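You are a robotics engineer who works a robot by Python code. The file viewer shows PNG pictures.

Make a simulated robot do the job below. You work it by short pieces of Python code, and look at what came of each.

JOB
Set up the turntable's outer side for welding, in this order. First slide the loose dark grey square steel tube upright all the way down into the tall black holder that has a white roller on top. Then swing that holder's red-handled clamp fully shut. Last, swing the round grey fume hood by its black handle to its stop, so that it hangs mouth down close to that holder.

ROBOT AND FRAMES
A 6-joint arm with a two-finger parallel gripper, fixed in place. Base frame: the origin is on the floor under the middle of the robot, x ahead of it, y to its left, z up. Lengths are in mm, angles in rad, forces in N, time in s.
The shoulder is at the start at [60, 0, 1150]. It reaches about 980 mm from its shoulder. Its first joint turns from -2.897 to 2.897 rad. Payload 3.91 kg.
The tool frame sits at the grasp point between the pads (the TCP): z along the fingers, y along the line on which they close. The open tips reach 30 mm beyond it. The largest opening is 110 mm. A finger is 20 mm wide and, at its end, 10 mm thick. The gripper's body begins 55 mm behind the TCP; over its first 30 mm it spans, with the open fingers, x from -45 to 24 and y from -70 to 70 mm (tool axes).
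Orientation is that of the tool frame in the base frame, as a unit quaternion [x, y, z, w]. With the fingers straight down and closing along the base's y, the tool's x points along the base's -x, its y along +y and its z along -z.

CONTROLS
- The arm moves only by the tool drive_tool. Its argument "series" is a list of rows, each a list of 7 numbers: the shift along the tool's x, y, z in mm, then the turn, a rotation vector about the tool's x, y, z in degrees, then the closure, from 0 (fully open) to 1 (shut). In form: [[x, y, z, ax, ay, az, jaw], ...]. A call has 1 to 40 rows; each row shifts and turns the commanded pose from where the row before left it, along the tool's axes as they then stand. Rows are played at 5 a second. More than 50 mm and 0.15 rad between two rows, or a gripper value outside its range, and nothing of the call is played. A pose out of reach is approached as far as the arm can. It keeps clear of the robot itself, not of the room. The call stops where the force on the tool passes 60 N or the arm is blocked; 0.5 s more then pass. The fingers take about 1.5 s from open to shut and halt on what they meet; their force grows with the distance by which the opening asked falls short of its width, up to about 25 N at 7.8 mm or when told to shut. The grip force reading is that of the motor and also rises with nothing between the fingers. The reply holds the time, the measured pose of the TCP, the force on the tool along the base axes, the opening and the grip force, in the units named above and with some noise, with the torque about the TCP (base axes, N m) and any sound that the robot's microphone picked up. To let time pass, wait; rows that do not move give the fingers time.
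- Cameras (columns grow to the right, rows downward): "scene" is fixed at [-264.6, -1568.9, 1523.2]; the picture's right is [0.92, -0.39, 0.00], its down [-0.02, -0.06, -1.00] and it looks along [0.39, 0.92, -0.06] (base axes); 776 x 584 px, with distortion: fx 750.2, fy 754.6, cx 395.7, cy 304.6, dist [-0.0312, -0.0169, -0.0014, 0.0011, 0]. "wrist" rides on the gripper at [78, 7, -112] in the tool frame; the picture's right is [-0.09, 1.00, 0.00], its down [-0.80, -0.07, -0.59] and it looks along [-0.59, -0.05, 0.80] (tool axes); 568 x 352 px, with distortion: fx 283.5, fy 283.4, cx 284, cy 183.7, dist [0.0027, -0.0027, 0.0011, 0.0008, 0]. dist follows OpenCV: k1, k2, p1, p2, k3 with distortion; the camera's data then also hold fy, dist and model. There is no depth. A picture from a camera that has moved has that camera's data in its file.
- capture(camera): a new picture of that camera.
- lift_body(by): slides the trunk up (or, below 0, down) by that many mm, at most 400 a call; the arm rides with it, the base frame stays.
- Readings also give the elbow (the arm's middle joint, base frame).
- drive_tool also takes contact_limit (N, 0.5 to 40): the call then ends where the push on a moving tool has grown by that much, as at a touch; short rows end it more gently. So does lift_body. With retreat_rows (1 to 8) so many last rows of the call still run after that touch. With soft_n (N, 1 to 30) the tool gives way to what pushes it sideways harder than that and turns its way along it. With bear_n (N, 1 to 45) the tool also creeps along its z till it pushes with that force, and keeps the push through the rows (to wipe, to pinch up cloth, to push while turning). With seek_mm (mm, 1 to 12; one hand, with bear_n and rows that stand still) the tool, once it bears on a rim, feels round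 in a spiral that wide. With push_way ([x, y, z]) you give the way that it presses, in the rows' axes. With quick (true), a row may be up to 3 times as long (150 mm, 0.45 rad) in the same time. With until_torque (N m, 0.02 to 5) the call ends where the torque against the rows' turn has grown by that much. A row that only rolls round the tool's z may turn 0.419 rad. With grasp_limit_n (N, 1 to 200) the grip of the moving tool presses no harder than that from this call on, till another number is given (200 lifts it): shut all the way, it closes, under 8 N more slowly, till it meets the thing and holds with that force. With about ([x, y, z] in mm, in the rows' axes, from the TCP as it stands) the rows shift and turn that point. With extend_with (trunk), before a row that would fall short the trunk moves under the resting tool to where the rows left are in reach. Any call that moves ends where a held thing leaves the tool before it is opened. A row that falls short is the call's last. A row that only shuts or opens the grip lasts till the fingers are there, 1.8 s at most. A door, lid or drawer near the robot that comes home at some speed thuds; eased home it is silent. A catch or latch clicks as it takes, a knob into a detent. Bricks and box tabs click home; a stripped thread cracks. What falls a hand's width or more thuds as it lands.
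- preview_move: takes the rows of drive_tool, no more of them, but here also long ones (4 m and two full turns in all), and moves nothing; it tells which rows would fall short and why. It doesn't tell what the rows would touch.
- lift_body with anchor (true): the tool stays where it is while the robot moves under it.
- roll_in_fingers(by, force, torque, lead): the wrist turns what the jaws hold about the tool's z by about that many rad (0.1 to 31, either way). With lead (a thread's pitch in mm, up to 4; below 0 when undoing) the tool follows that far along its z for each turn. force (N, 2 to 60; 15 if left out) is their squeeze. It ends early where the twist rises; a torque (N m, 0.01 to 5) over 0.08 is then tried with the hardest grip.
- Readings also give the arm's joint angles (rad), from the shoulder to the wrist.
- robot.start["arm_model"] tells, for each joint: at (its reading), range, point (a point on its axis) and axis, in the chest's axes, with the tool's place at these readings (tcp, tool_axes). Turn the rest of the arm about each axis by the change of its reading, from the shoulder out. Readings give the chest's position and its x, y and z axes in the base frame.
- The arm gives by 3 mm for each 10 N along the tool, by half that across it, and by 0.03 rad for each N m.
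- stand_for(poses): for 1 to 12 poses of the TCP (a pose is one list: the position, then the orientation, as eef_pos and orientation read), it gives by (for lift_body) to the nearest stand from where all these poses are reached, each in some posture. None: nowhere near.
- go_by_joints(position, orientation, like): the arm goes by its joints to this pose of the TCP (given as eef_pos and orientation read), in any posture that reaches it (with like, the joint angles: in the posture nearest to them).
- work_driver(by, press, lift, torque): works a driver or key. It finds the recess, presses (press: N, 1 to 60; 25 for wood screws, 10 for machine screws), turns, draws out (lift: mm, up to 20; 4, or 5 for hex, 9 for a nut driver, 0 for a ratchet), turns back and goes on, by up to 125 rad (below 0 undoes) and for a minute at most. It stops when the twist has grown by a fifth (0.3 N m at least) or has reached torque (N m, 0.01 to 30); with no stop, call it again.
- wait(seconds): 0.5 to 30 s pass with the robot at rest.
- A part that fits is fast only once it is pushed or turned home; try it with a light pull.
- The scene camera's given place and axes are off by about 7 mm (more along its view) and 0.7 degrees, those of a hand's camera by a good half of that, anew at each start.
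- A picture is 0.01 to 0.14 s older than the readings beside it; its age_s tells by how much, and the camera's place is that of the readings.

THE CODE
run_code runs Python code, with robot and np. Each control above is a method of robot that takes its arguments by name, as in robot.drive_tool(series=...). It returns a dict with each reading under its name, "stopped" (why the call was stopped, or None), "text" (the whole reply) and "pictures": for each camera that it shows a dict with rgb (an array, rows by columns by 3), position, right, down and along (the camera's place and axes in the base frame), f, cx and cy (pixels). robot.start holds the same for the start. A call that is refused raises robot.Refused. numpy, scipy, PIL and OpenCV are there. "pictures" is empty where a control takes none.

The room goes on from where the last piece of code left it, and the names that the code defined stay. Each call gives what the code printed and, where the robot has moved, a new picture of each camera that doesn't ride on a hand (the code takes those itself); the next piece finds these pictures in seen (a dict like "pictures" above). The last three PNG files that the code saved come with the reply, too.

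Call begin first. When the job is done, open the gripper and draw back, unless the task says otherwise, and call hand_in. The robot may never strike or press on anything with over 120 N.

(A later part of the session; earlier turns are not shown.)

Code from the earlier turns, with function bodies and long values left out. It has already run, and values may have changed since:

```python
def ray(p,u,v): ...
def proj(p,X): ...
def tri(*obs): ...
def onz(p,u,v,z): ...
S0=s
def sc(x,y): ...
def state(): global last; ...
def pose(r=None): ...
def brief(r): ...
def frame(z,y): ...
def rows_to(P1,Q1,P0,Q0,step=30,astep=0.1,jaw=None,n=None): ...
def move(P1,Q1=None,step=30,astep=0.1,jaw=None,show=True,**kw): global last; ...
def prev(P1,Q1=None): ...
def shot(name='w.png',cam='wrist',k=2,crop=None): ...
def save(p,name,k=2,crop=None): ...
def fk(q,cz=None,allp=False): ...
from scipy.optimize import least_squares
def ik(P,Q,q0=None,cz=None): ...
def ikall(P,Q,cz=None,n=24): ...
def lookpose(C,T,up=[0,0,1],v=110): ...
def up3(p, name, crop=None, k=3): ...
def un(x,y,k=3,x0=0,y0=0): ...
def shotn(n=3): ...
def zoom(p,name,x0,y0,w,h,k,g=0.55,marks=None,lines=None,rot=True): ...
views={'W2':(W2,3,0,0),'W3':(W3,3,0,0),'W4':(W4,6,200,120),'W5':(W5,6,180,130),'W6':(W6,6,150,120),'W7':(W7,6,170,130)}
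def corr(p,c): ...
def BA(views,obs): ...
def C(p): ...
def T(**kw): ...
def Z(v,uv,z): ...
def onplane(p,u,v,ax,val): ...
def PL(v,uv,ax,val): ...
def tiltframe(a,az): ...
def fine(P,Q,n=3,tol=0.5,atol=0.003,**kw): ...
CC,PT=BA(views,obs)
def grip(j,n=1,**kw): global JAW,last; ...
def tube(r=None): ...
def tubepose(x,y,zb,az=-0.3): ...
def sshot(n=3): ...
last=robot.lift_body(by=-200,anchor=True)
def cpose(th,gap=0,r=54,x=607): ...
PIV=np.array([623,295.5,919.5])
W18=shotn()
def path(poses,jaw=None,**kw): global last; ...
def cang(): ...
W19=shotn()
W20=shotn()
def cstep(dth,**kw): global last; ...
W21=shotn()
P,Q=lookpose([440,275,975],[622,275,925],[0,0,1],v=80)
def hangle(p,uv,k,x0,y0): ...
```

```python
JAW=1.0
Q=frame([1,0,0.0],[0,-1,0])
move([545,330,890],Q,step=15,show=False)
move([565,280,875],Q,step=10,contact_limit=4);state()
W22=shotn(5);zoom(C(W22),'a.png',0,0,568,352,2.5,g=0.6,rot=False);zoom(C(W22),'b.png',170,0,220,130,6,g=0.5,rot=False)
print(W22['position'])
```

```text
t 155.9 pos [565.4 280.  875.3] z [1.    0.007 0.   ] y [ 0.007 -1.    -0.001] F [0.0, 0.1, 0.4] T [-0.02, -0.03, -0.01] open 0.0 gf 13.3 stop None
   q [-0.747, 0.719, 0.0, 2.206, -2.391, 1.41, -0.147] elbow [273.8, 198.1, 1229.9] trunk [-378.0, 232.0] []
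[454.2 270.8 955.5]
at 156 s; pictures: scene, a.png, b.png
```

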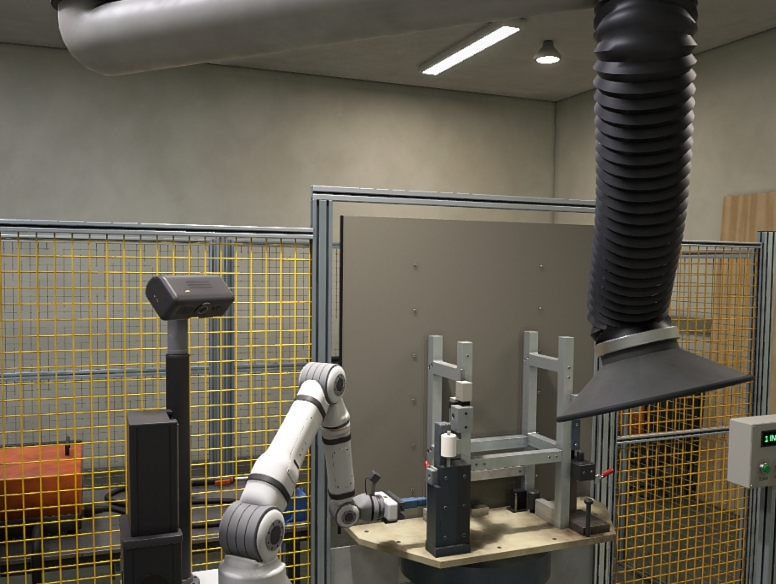

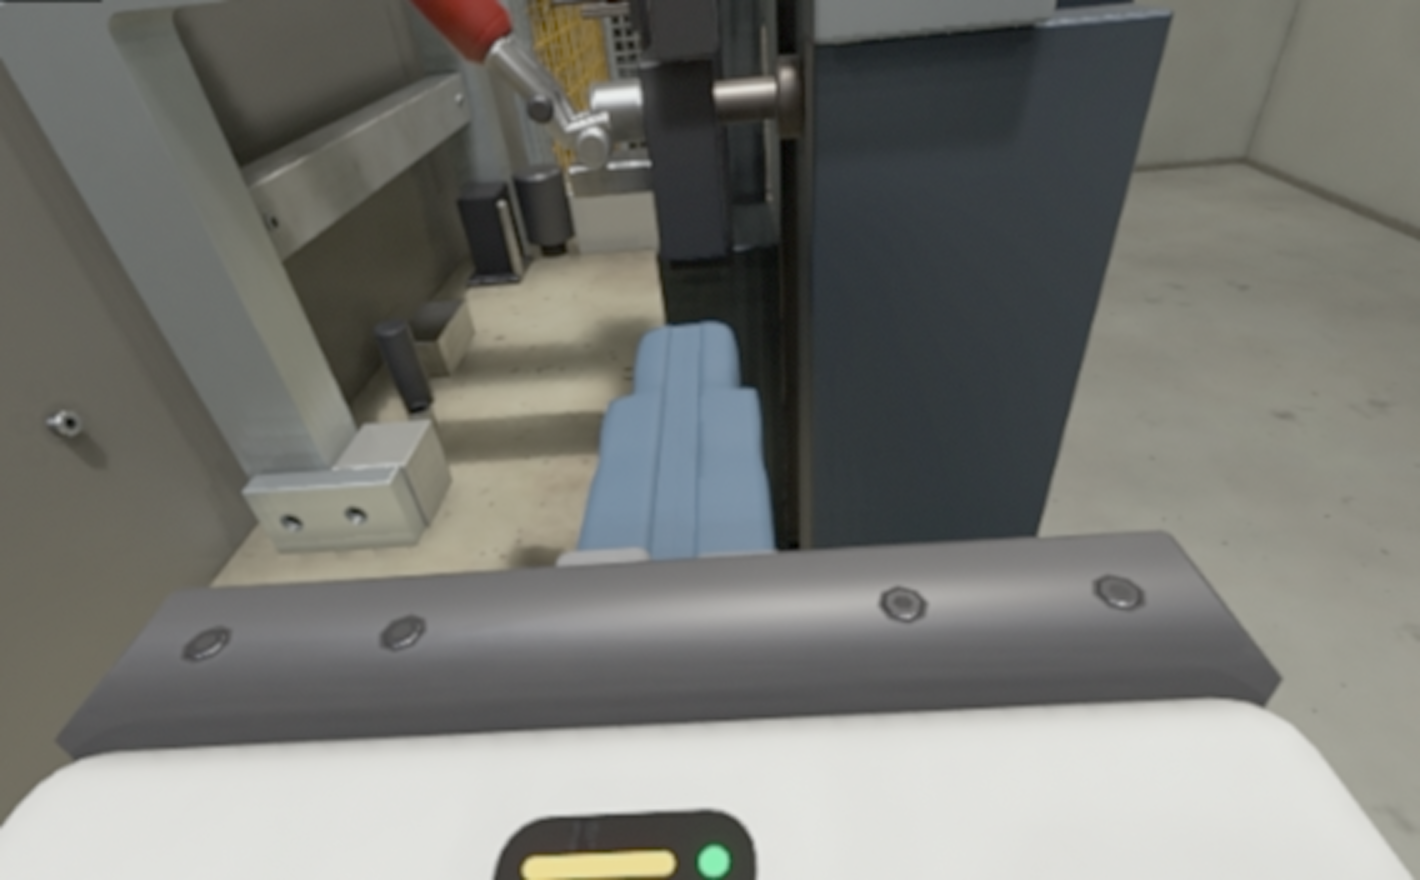

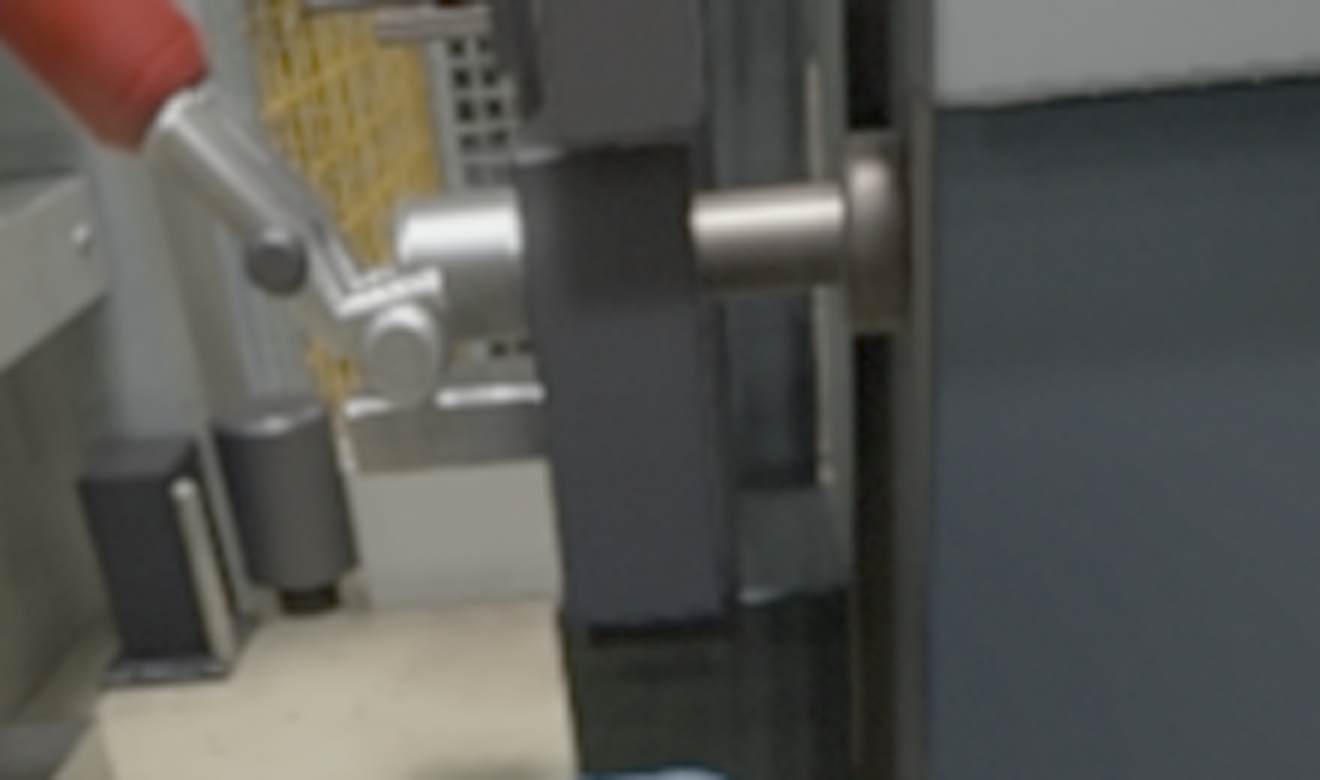

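```python
def PLn(p,uv,k,x0,y0,ax,val): return onplane(C(p),x0+(uv[0]+.5)/k-.5,y0+(uv[1]+.5)/k-.5,ax,val)
for n,uv,x in [('pad rear top',(845,135),622),('pad rear bot',(848,332),622),('pad face top',(893,132),622),('rod start',(695,240),619),('pivot',(402,352),616),('rivet',(277,260),616),('crank a',(340,308),619),('crank b',(440,276),619),('dark edge',(853,500),638),('dark edge2',(895,500),603),('front wall',(935,300),580),('red',(150,120),623)]:
    print(n,PLn(W22,uv,6,170,0,0,x))
print('open: pad rear',PL('W16',(1140,400),0,620),'rod start',PL('W16',(1115,400),0,619))
move([520,285,900],Q,step=12,show=False)
P,Q2=lookpose([470,236,1200],[620,232,1060],[0,0,1],v=90)
print(P,Q2.as_matrix().round(2),ik(P,Q2))
```

```text
pad rear top [622.  255.8 933.4]
pad rear bot [622.  256.  917.5]
pad face top [622.  251.6 933.3]
rod start [619.  269.4 926.8]
pivot [616.  296.3 920.5]
rivet [616.  305.8 928.8]
crank a [619.  301.7 924. ]
crank b [619.  292.3 925.9]
dark edge [638.  254.8 897.2]
dark edge2 [603.  253.6 907.7]
front wall [580.  252.8 928.1]
red [623.  315.9 939.6]
open: pad rear [620.  263.6 926.7] rod start [619.  266.4 927.2]
[ 537.85455176  234.32672306 1081.52444026] [[ 0.42  0.01  0.91]
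 [ 0.08 -1.   -0.03]
 [ 0.9   0.08 -0.42]] (array([-0.687,  0.041,  0.   ,  2.148, -1.662,  0.64 , -1.196]), 0.0)
at 159 s; pictures: scene
```

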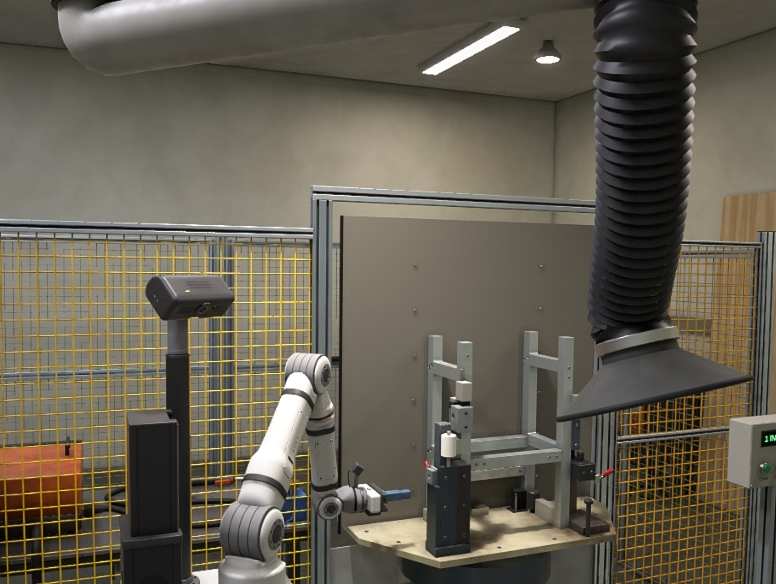

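```python
JAW=0.0
move([500,260,1050],Q,step=20,show=False)
P,Q2=lookpose([455,215,1130],[605,222,1020],[0,0,1],v=90)
print(P,Q2.as_matrix().round(2),ik(P,Q2))
move(P,Q2,step=15,contact_limit=4);state()
W23=shotn(5);zoom(C(W23),'a.png',0,0,568,352,2.5,g=0.6,rot=False);zoom(C(W23),'b.png',200,0,170,220,6,g=0.5,rot=False)
print(W23['position'])
```

```text
[ 536.31307863  218.93088787 1020.38143556] [[ 0.3   0.07  0.95]
 [ 0.1  -0.99  0.04]
 [ 0.95  0.08 -0.31]] (array([-0.641,  0.123,  0.   ,  2.328, -2.227,  0.738, -0.647]), 0.0)
t 163.6 pos [ 538.7  218.  1021.2] z [ 0.952  0.047 -0.301] y [ 0.073 -0.994  0.079] F [0.0, 0.1, -0.2] T [-0.01, -0.02, 0.01] open 109.9 gf 0.0 stop None
   q [-0.635, 0.122, 0.0, 2.33, -2.246, 0.74, -0.63] elbow [130.5, 50.5, 1346.6] trunk [-378.0, 232.0] []
[ 454.9  213.1 1129.6]
at 164 s; pictures: scene, a.png, b.png
```

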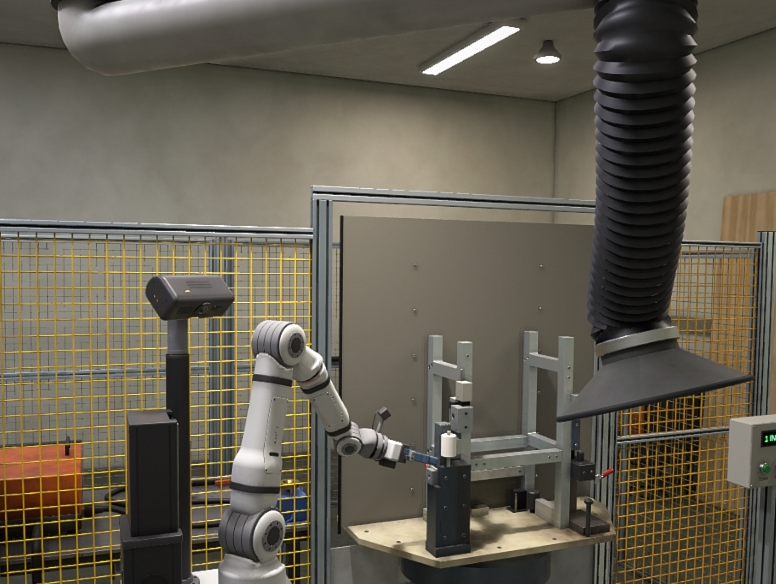

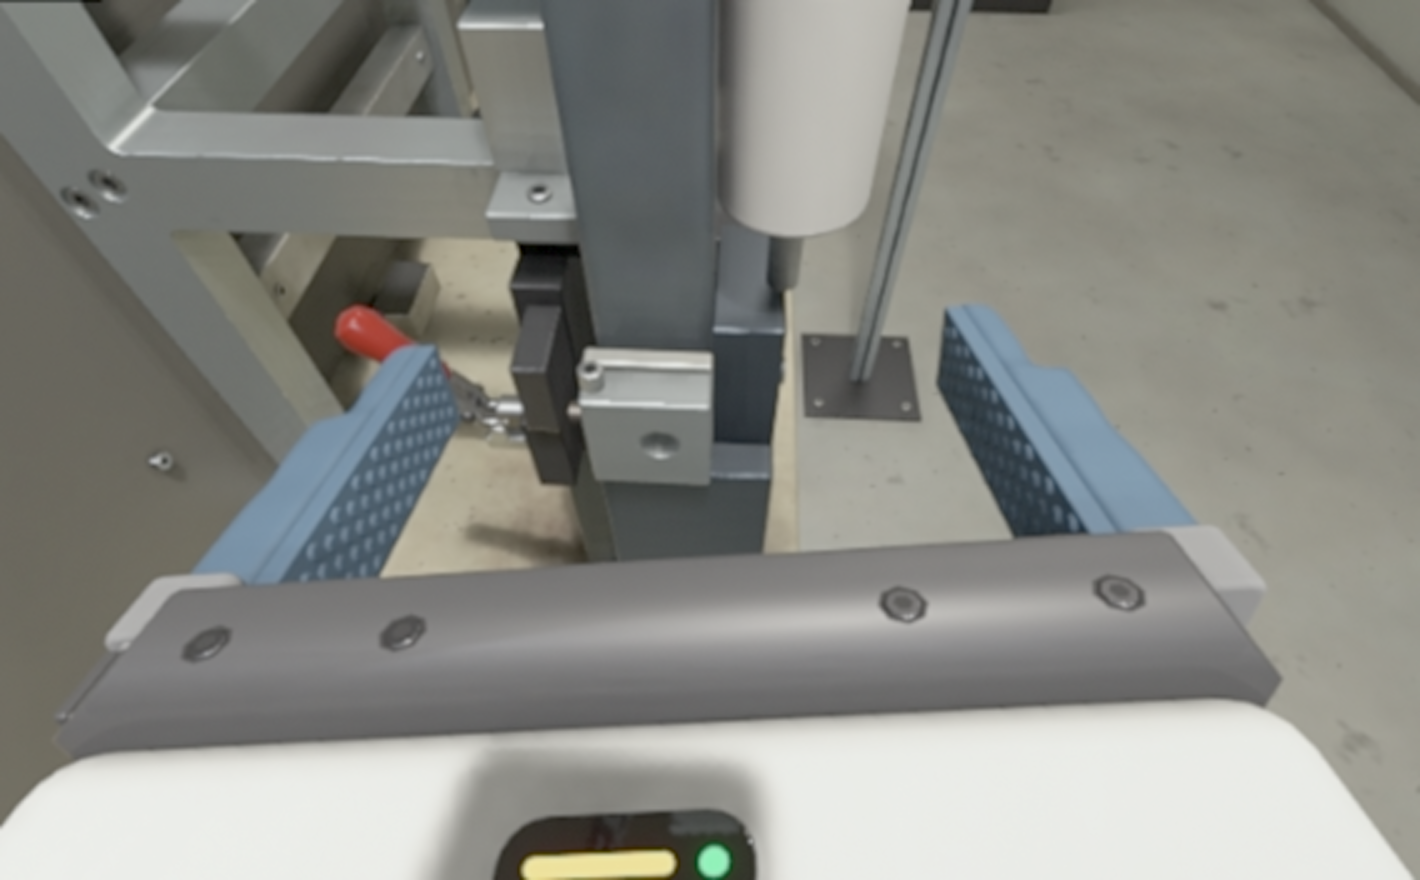

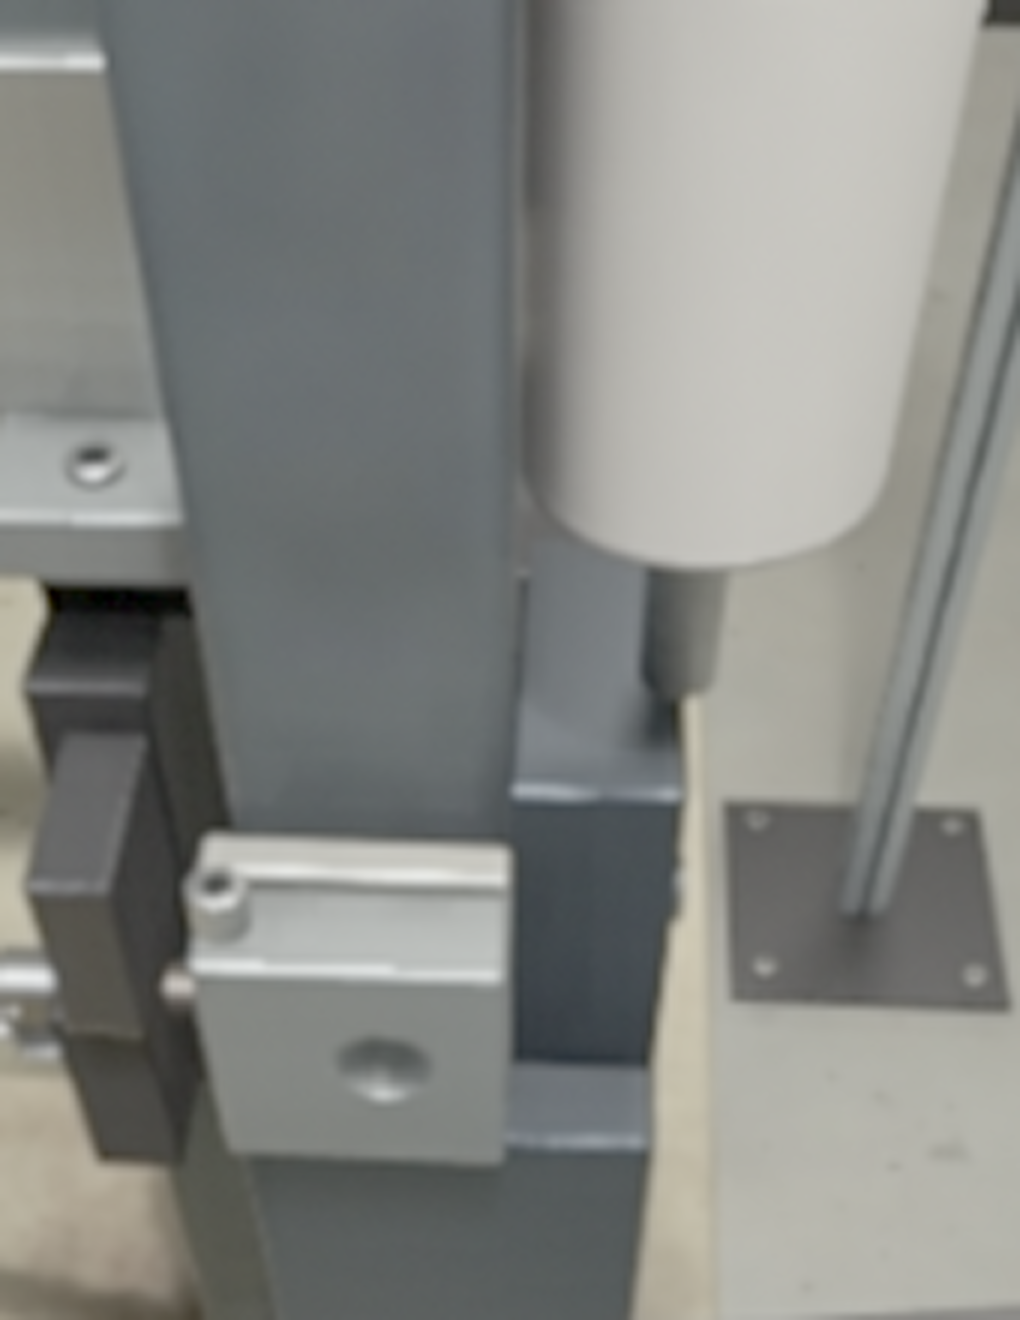

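```python
print('wall corner',PLn(W23,(515,792),6,200,0,0,600.7),'outer',PLn(W23,(683,795),6,200,0,0,600.7),'tube edges',PLn(W23,(515,100),6,200,0,0,603),PLn(W23,(113,100),6,200,0,0,603))
JAW=1.0
P,Q=cpose(49,gap=8,x=535)
move([520,300,990],frame([1,0,-0.1],[0,-1,-0.3]),step=15,show=False)
move(P,Q,step=15,show=False);state()
P,Q=cpose(49,gap=8,x=608,r=53)
move(P,Q,step=8,contact_limit=4);state()
Wa=shotn()
for i in range(14):
    last=robot.drive_tool(series=[[3.0 if i<3 else 1.8,0,0,0,0,0,1.0]]);tx=last['text'];st=last['stopped'];state()
    F=pose()[1].inv().apply(last['wrist_force']);print(cang(),F.round(1),st,[l for l in (tx+'\n'+last['text']).split('\n') if l.split(':')[0] not in robot.start and 'mean' not in l])
    if np.linalg.norm(F)>33 or st:break
Wb=shotn();zoom(C(Wb),'a.png',150,0,400,230,3.5,g=0.8,rot=False)
```

```text
wall corner [600.7 215.4 989.5] outer [600.7 195.8 989.8] tube edges [ 603.   215.7 1064.6] [ 603.   249.2 1064. ]
t 171.2 pos [604.8 349.9 944.2] z [ 1.    -0.004 -0.002] y [-0.004 -0.658 -0.753] F [-0.1, -0.6, 0.7] T [-0.01, 0.0, 0.04] open 0.1 gf 19.4 stop None
   q [-0.799, 0.653, 0.0, 1.972, -2.267, 1.218, 0.466] elbow [250.4, 194.4, 1249.1] trunk [-378.0, 232.0] []
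(44.8, 56.0) [ 0.1 -0.4 -0. ] None ["joints allow a turn about the tool's z of: [2.443, -3.491]"]
(47.1, 54.5) [-0.2 -0.2 -0.1] None ["joints allow a turn about the tool's z of: [2.443, -3.491]"]
(47.8, 53.2) [-5.6 -0.9 -0.5] None ["joints allow a turn about the tool's z of: [2.443, -3.491]"]
(48.1, 53.1) [-9.4 -2.  -1.3] None ["joints allow a turn about the tool's z of: [2.443, -3.491]"]
(48.2, 53.1) [-12.3  -2.1  -0.5] None ["joints allow a turn about the tool's z of: [2.443, -3.491]"]
(50.0, 55.3) [-16.5  -0.4  -0.7] None ["joints allow a turn about the tool's z of: [2.443, -3.491]"]
(50.2, 55.2) [-20.2  -0.4  -0.6] None ["joints allow a turn about the tool's z of: [2.443, -3.491]"]
(50.3, 55.2) [-21.8  -3.3  -0.4] None ["joints allow a turn about the tool's z of: [2.443, -3.491]"]
(49.5, 54.2) [-28.7  -2.6   1.1] None ["joints allow a turn about the tool's z of: [2.443, -3.491]"]
(49.7, 54.2) [-32.6  -2.5   1. ] None ["joints allow a turn about the tool's z of: [2.443, -3.491]"]
(49.8, 54.0) [-34.7  -4.9  -0.5] None ["joints allow a turn about the tool's z of: [2.443, -3.491]"]
at 182 s; pictures: scene, a.png
```

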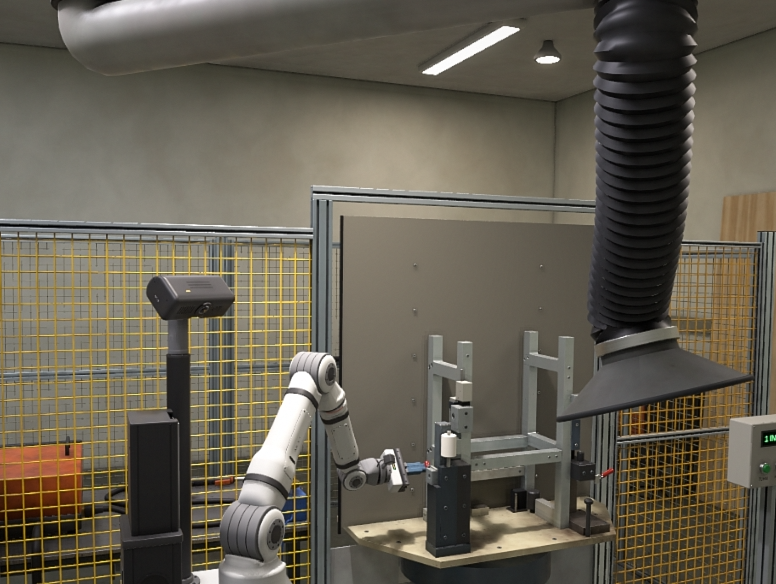

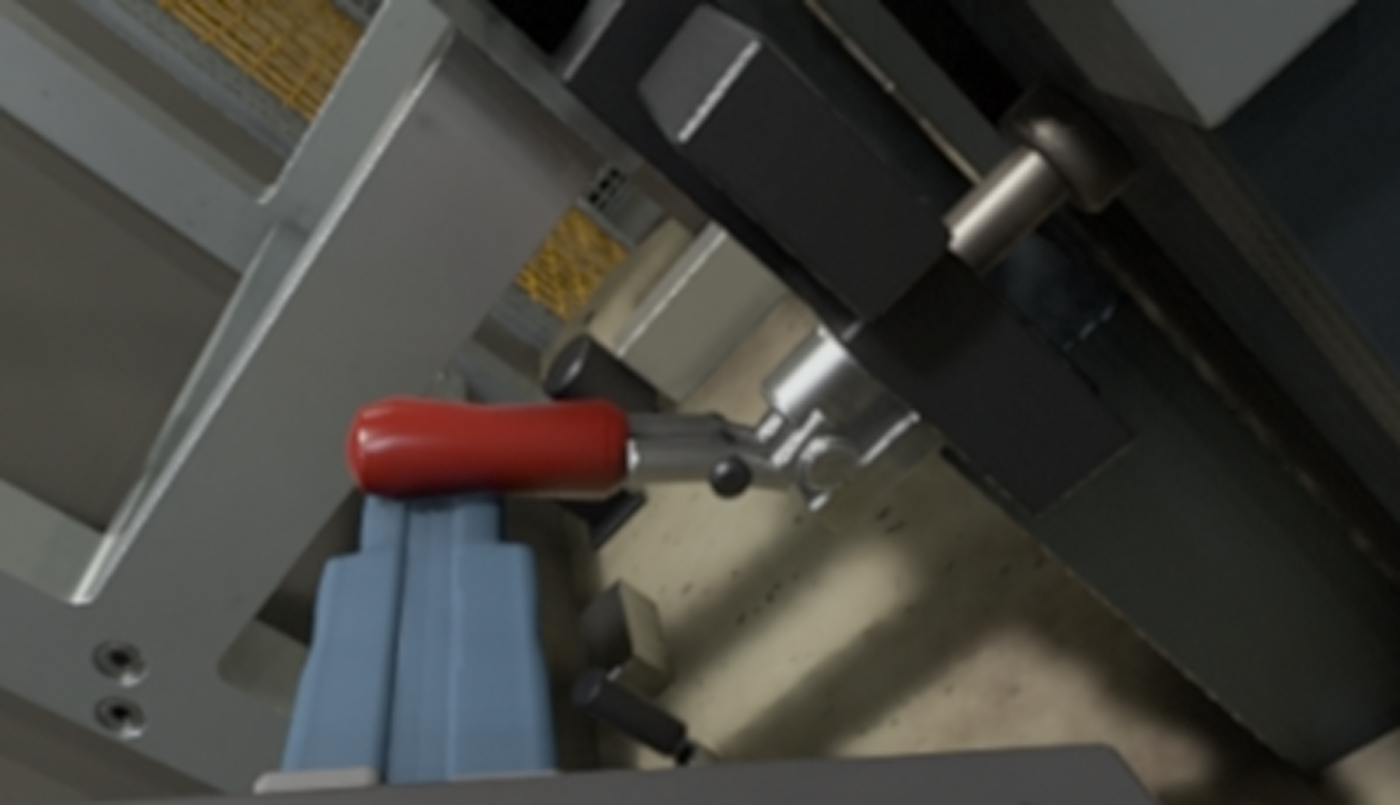

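```python
last=robot.drive_tool(series=[[-3,0,0,0,0,0,1.0]]*9);state();brief(last)
Wc=shotn();zoom(C(Wc),'a.png',150,0,400,230,3,g=0.8,rot=False)
P,Q=pose();move([530,P[1],P[2]],Q,step=12,show=False)
move([500,300,1100],frame([1,0.1,-0.1],[0,-1,-0.3]),step=20)
S4=sshot();zoom(S4,'s.png',530,270,246,180,5,g=0.7,rot=False)
```

```text
t 184.7 pos [607.  352.  941.5] z [ 1.    -0.004  0.001] y [-0.001 -0.659 -0.752] F [-0.2, -0.1, 0.6] T [-0.01, 0.0, -0.01] open 0.1 gf 19.6 stop None
   q [-0.801, 0.663, 0.0, 1.962, -2.269, 1.223, 0.468] elbow [251.6, 200.5, 1242.8] trunk [-378.0, 232.0] []
t 188.7 pos [ 499.7  299.8 1100. ] z [ 0.99   0.099 -0.101] y [ 0.065 -0.953 -0.296] F [0.0, 0.1, -1.0] T [-0.03, 0.04, 0.01] open 0.1 gf 19.9 stop None
   q [-0.867, 0.086, 0.0, 2.244, -2.119, 0.942, -0.37] elbow [106.5, 56.8, 1349.3] trunk [-378.0, 232.0] []
at 189 s; pictures: scene, a.png, s.png
```

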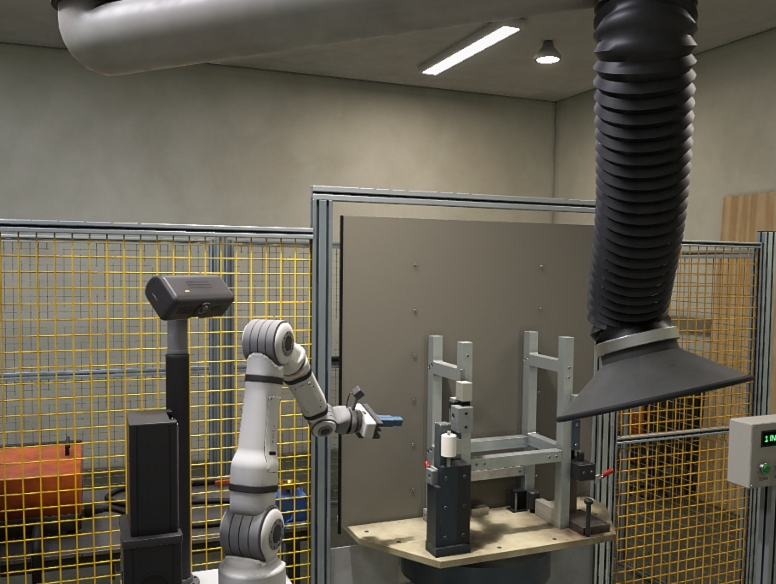

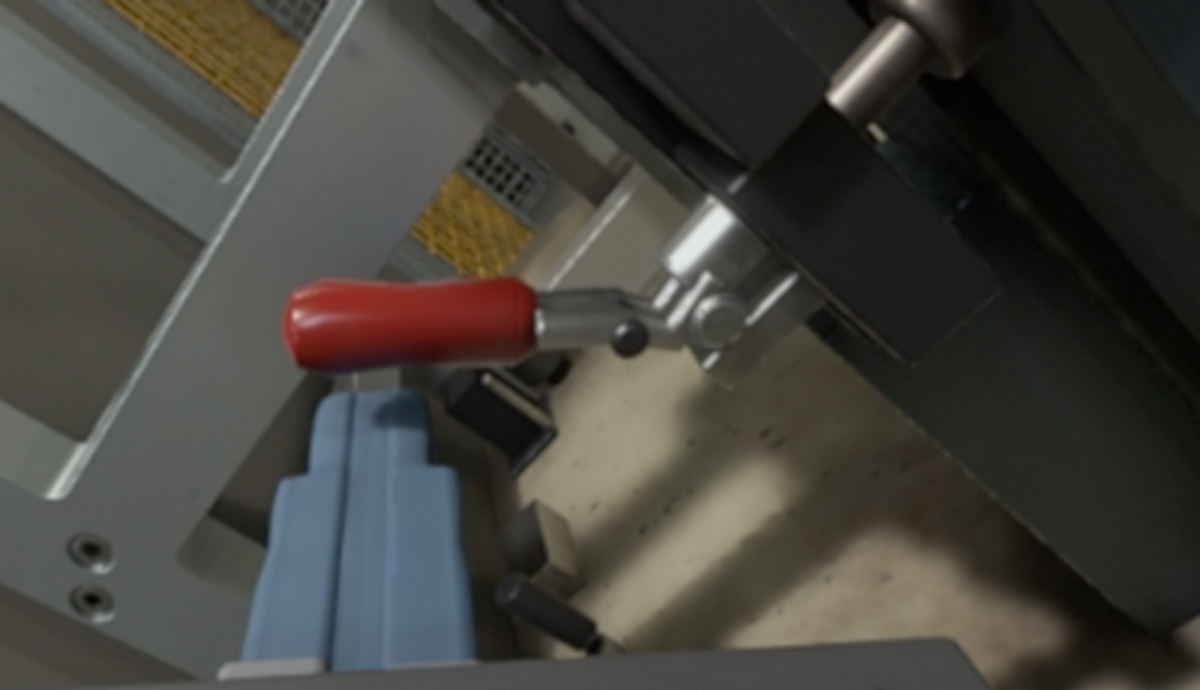

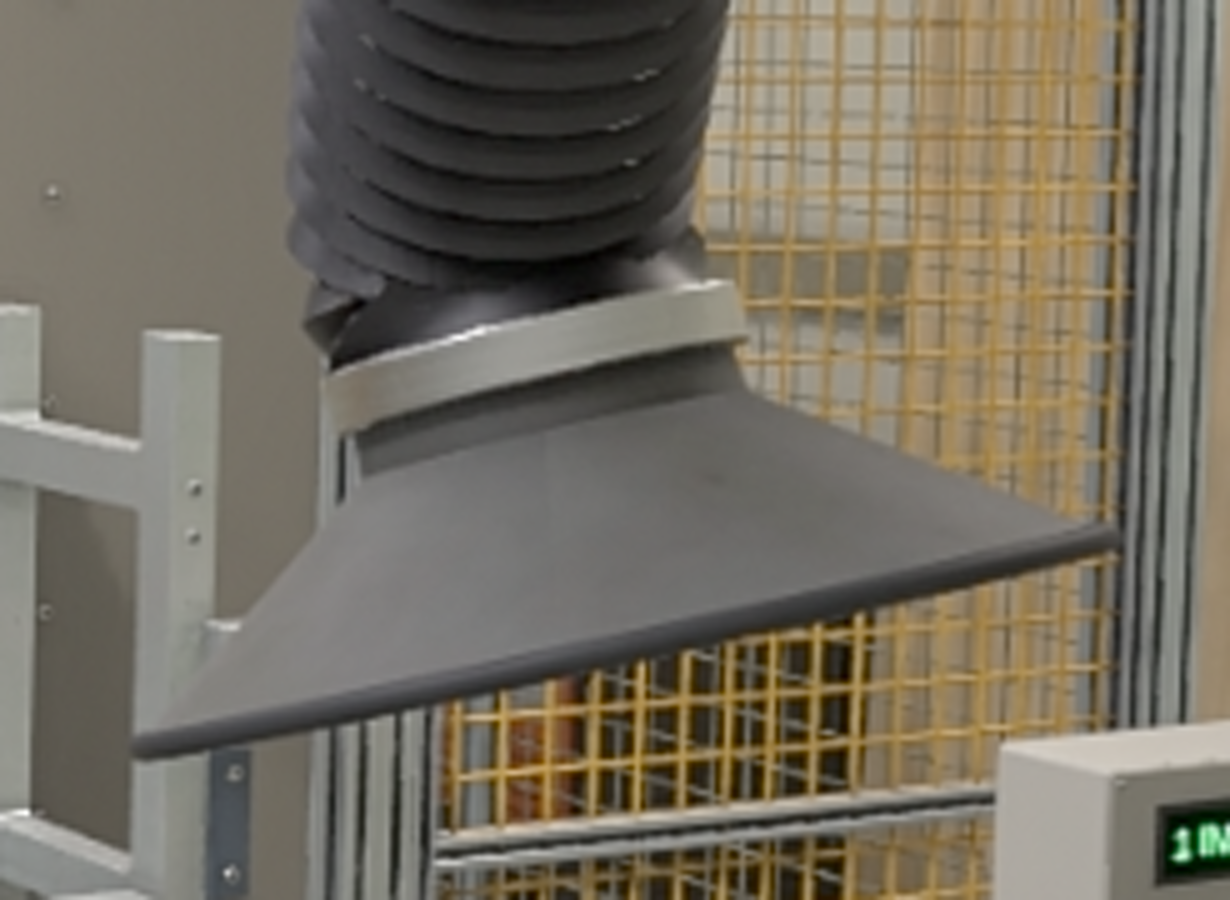

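```python
JAW=0.0
last=robot.lift_body(by=200);brief(last)
P,Q=lookpose([350,60,1420],[650,-550,1380],[0,0,-1],v=110)
print(P,Q.as_matrix().round(2),ikall(P,Q))
def jpath(q1,n=None,show=True,**kw):
    q0=np.array(last['joint angles']);q1=np.array(q1)
    P0,Q0=pose();Pf,Qf=fk(q0)
    n=n or int(np.ceil(max(np.abs(q1-q0).max()/0.09,1)))
    return [fk(q0+(q1-q0)*(i+1)/n) for i in range(n)]
```

```text
t 191.7 pos [ 499.   300.4 1299.9] z [ 0.99   0.099 -0.098] y [ 0.066 -0.953 -0.296] F [-0.1, 0.7, 0.0] T [0.02, 0.06, 0.0] open 0.1 gf 19.7 stop None
   q [-0.869, 0.086, 0.0, 2.243, -2.119, 0.942, -0.37] elbow [108.2, 56.0, 1545.5] trunk [-578.0, 32.0] []
[ 409.20378891  -60.68949727 1443.92603041] [[-0.27  0.88  0.4 ]
 [ 0.34  0.47 -0.81]
 [-0.9  -0.08 -0.43]] [array([-0.377, -0.306,  0.   ,  2.012, -1.141,  1.44 ,  1.572]), array([-0.376, -0.306,  0.   ,  2.012,  2.001, -1.44 , -1.57 ])]
at 192 s; pictures: scene
```

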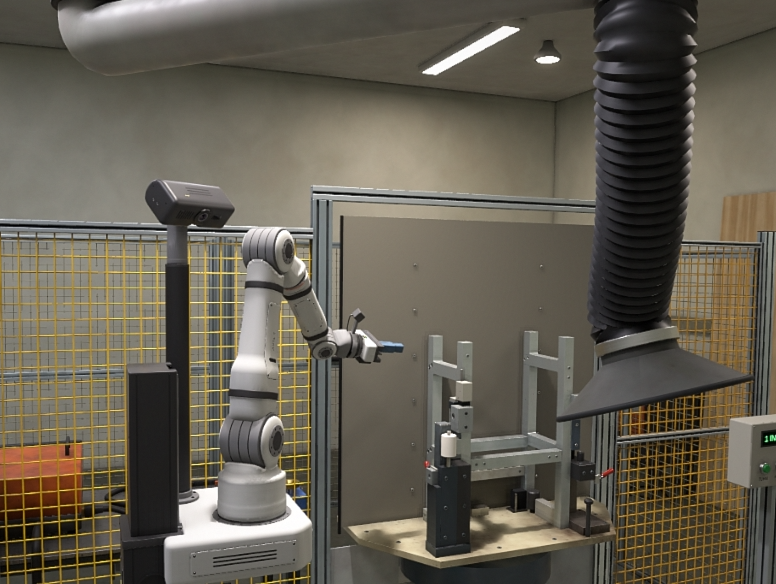

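```python
P,Q=lookpose([390,130,1420],[650,-550,1380],[0,0,-1],v=110)
q,e=ik(P,Q,[-0.4,-0.2,0,2,-1.1,1.4,1.5]);print(q,e)
ps=jpath(q);print([p[0].round() for p in ps[::4]])
path(ps);state()
H1=shotn();zoom(C(H1),'a.png',0,0,568,352,2.5,g=0.8)
```

```text
[-0.519 -0.126  0.     1.856 -1.114  1.64   1.693] 0.0
[array([ 507.,  286., 1312.]), array([ 524.,  225., 1355.]), array([ 525.,  163., 1389.]), array([ 512.,  105., 1413.]), array([ 488.,   55., 1429.]), array([ 456.,   18., 1440.])]
t 199.5 pos [ 437.6    3.  1443.2] z [ 0.331 -0.842 -0.426] y [ 0.915  0.396 -0.072] F [-0.6, -0.5, 0.7] T [-0.01, 0.01, 0.04] open 110.2 gf 0.1 stop None
   q [-0.513, -0.131, 0.0, 1.864, -1.114, 1.625, 1.696] elbow [46.8, -7.9, 1554.3] trunk [-578.0, 32.0] []
at 200 s; pictures: scene, a.png
```

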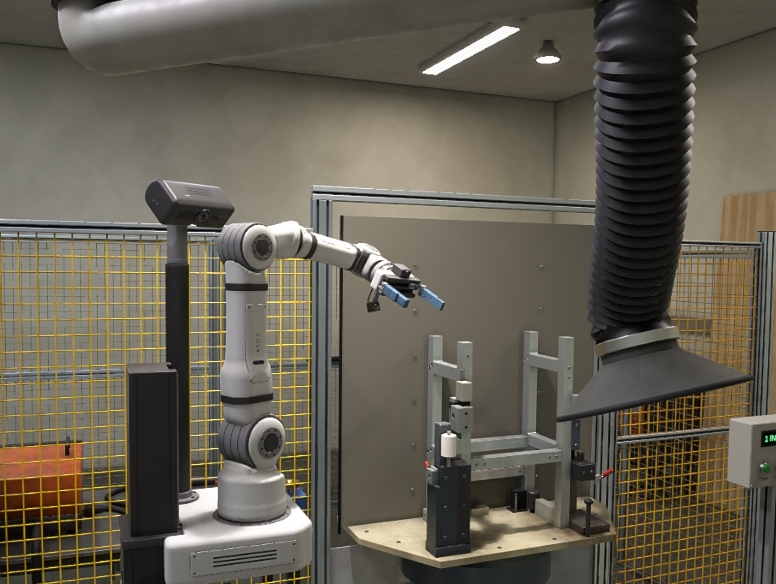

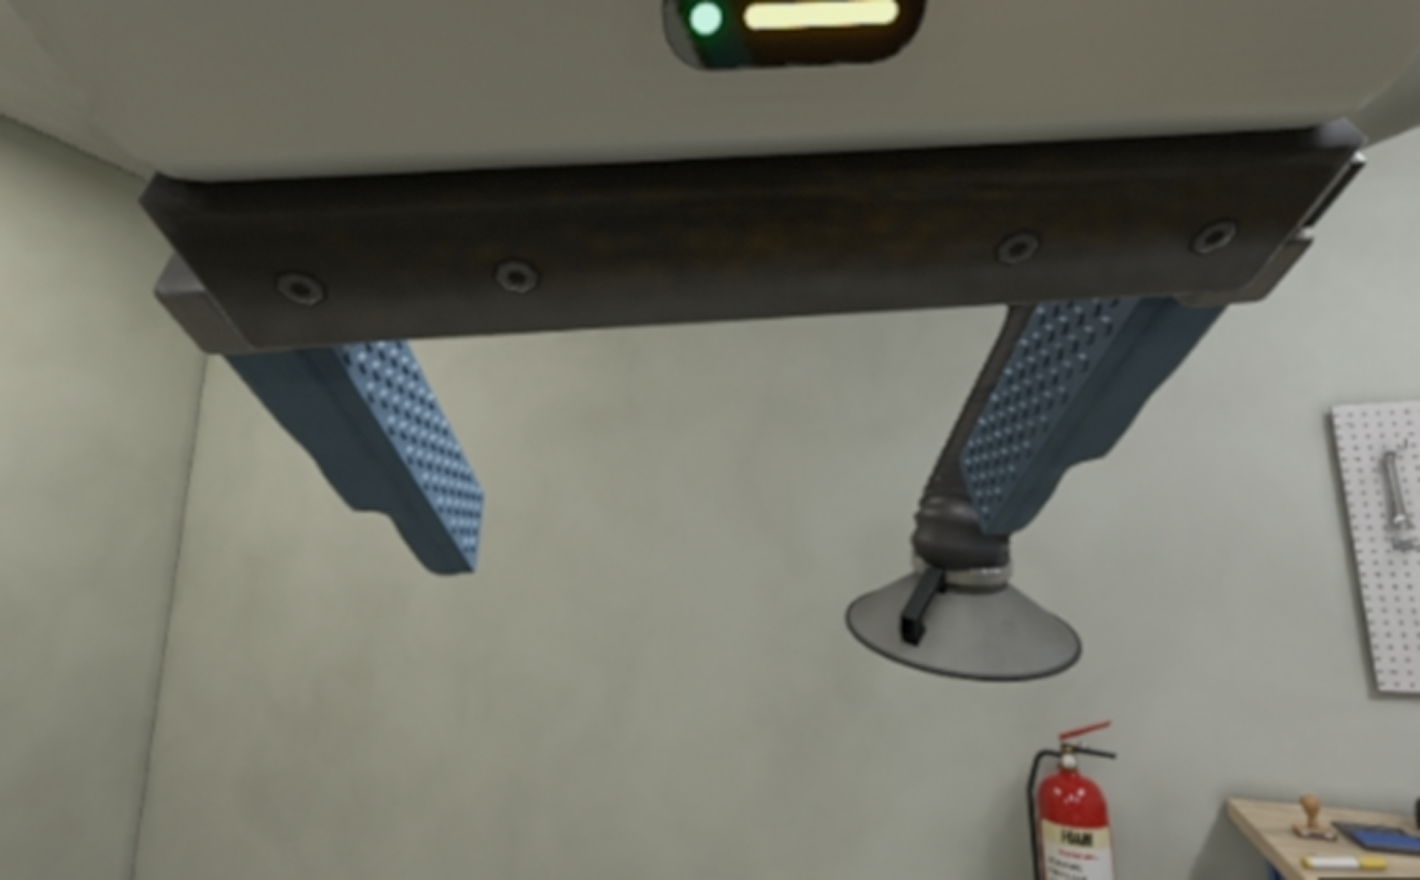

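```python
known=[(PT['pin'],sc(475,522)),(PT['tc'],sc(440,1047)),(PT['ws1'],(400+(91+.5)/7-.5,320+(871+.5)/7-.5)),(PT['ws2'],(400+(84+.5)/7-.5,320+(1187+.5)/7-.5)),(PT['ro'],(400+(495+.5)/7-.5,320+(1016+.5)/7-.5)),(PT['bh'],sc(492,464)),(PT['so'],(400+(290+.5)/7-.5,320+(1033+.5)/7-.5))]
def fs(c):
    return np.r_[((proj(corr(S0,c),[k[0] for k in known])-np.array([k[1] for k in known]))/0.5).ravel(),c[:3]/7,c[3:]/0.012]
ss=least_squares(fs,np.zeros(6));CS=ss.x;print(CS[:3].round(1),np.degrees(CS[3:]).round(2),(ss.fun[:14]*.5).round(1))
SC=corr(S0,CS)
views['H1']=(H1,2.5,0,0)
print('rim centre',tri((SC,530+628/5,270+642/5),(C(H1),*un(963,630,2.5))))
print('collar',tri((SC,530+540/5,270+360/5),(C(H1),*un(962,566,2.5))))
```

```text
[ -4.6 -10.   -3.3] [ 0.29 -0.22 -0.52] [-0.   0.1 -0.4  0.4 -0.1 -0.4  0.5  1.1 -0.1 -0.8  0.2 -0.1 -0.  -0.4]
rim centre (array([ 436.3, -781.6, 1342.8]), [9.3, 9.3])
collar (array([ 429.8, -753.5, 1416.4]), [8.7, 8.7])
at 200 s; pictures: none, as the robot has not moved
```

```python
def goto_j(P,Q,seed=None,**kw):
    q,e=ik(np.array(P,float),Q,seed);print('ik',q,e)
    assert e<3
    ps=jpath(q)
    for i in range(0,len(ps),20): 
        path(ps[i:i+20],**kw)
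        if last['stopped']:break
    state()
P,Q=lookpose([480,-300,1440],[465,-680,1390],[0,0,-1],v=100)
goto_j(P,Q)
H2=shotn();zoom(C(H2),'a.png',0,0,568,352,2.5,g=0.8)
P,Q=lookpose([230,-450,1420],[465,-680,1390],[0,0,-1],v=100)
print(P,ikall(P,Q))
P,Q=lookpose([680,-420,1400],[465,-680,1390],[0,0,-1],v=100)
print(P,ikall(P,Q))
```

```text
ik [ 0.541  0.21   0.     1.412 -1.056  1.104  1.284] 0.0
t 203.2 pos [ 473.4 -434.9 1458.1] z [-0.038 -0.886 -0.462] y [ 0.997 -0.002 -0.078] F [0.0, 0.1, -0.4] T [0.0, 0.0, -0.04] open 110.2 gf 0.0 stop None
   q [0.543, 0.208, 0.0, 1.415, -1.058, 1.105, 1.286] elbow [162.2, -64.6, 1536.3] trunk [-578.0, 32.0] []
[ 325.96739775 -544.11601721 1443.99858704] [array([ 1.26 ,  0.066,  0.   ,  1.651,  0.945,  0.548, -1.177]), array([ 1.259,  0.066,  0.   ,  1.651, -2.197, -0.548,  1.965])]
[ 595.33566889 -522.17115726 1432.19478168] []
at 204 s; pictures: scene, a.png
```

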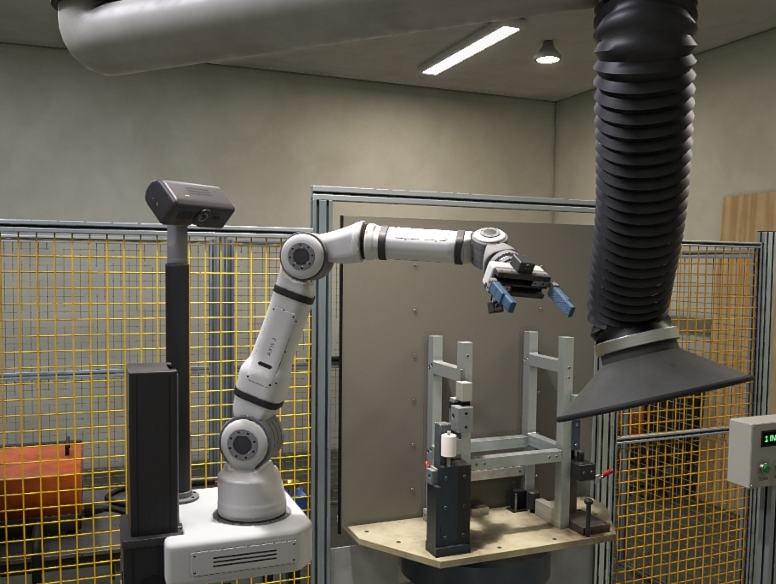

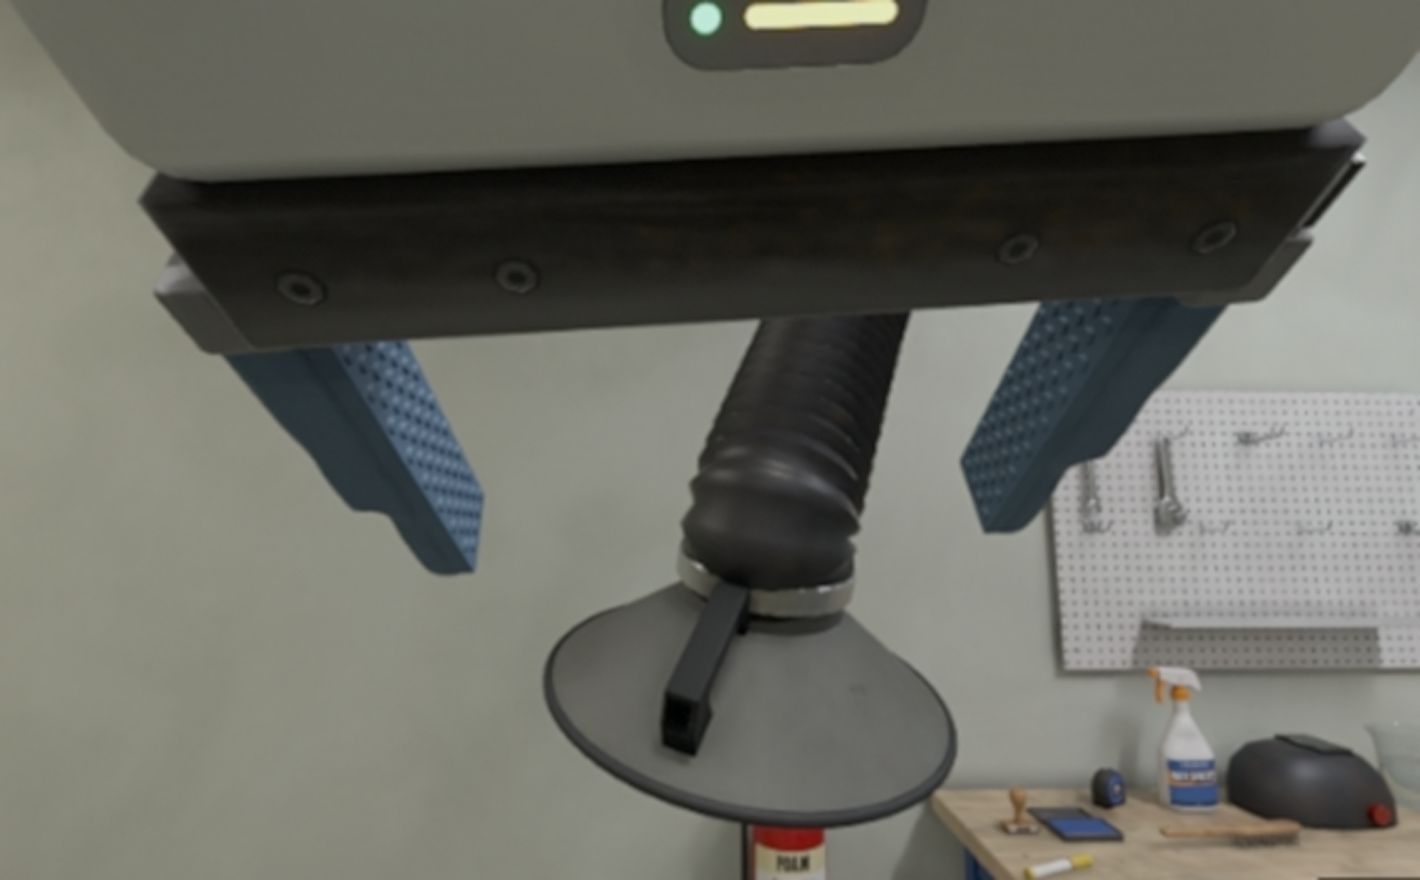

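```python
zoom(C(H2),'b.png',230,200,120,130,8,g=0.5)
P,Q=lookpose([250,-450,1430],[480,-660,1400],[0,0,-1],v=100)
goto_j(P,Q,[1.2,0.06,0,1.65,0.9,0.55,-1.1])
H3=shotn();zoom(C(H3),'a.png',0,0,568,352,2.5,g=0.6)
```

```text
ik [ 1.219  0.085  0.     1.601  0.892  0.565 -1.117] 0.0
t 208.1 pos [ 406.1 -492.2 1410.1] z [ 0.564 -0.479 -0.673] y [0.667 0.745 0.029] F [-0.6, -0.7, -0.5] T [0.02, 0.0, 0.03] open 110.2 gf 0.0 stop None
   q [1.042, 0.117, 0.0, 1.548, 0.384, 0.71, -0.492] elbow [103.7, -74.0, 1544.9] trunk [-578.0, 32.0] []
t 210.0 pos [ 349.9 -539.9 1452.8] z [ 0.662 -0.61  -0.436] y [ 0.645  0.76  -0.084] F [1.1, 0.5, -0.3] T [-0.01, -0.01, -0.02] open 110.2 gf 0.1 stop None
   q [1.216, 0.082, 0.0, 1.604, 0.876, 0.564, -1.107] elbow [81.7, -64.9, 1545.9] trunk [-578.0, 32.0] []
at 210 s; pictures: scene, b.png, a.png
```

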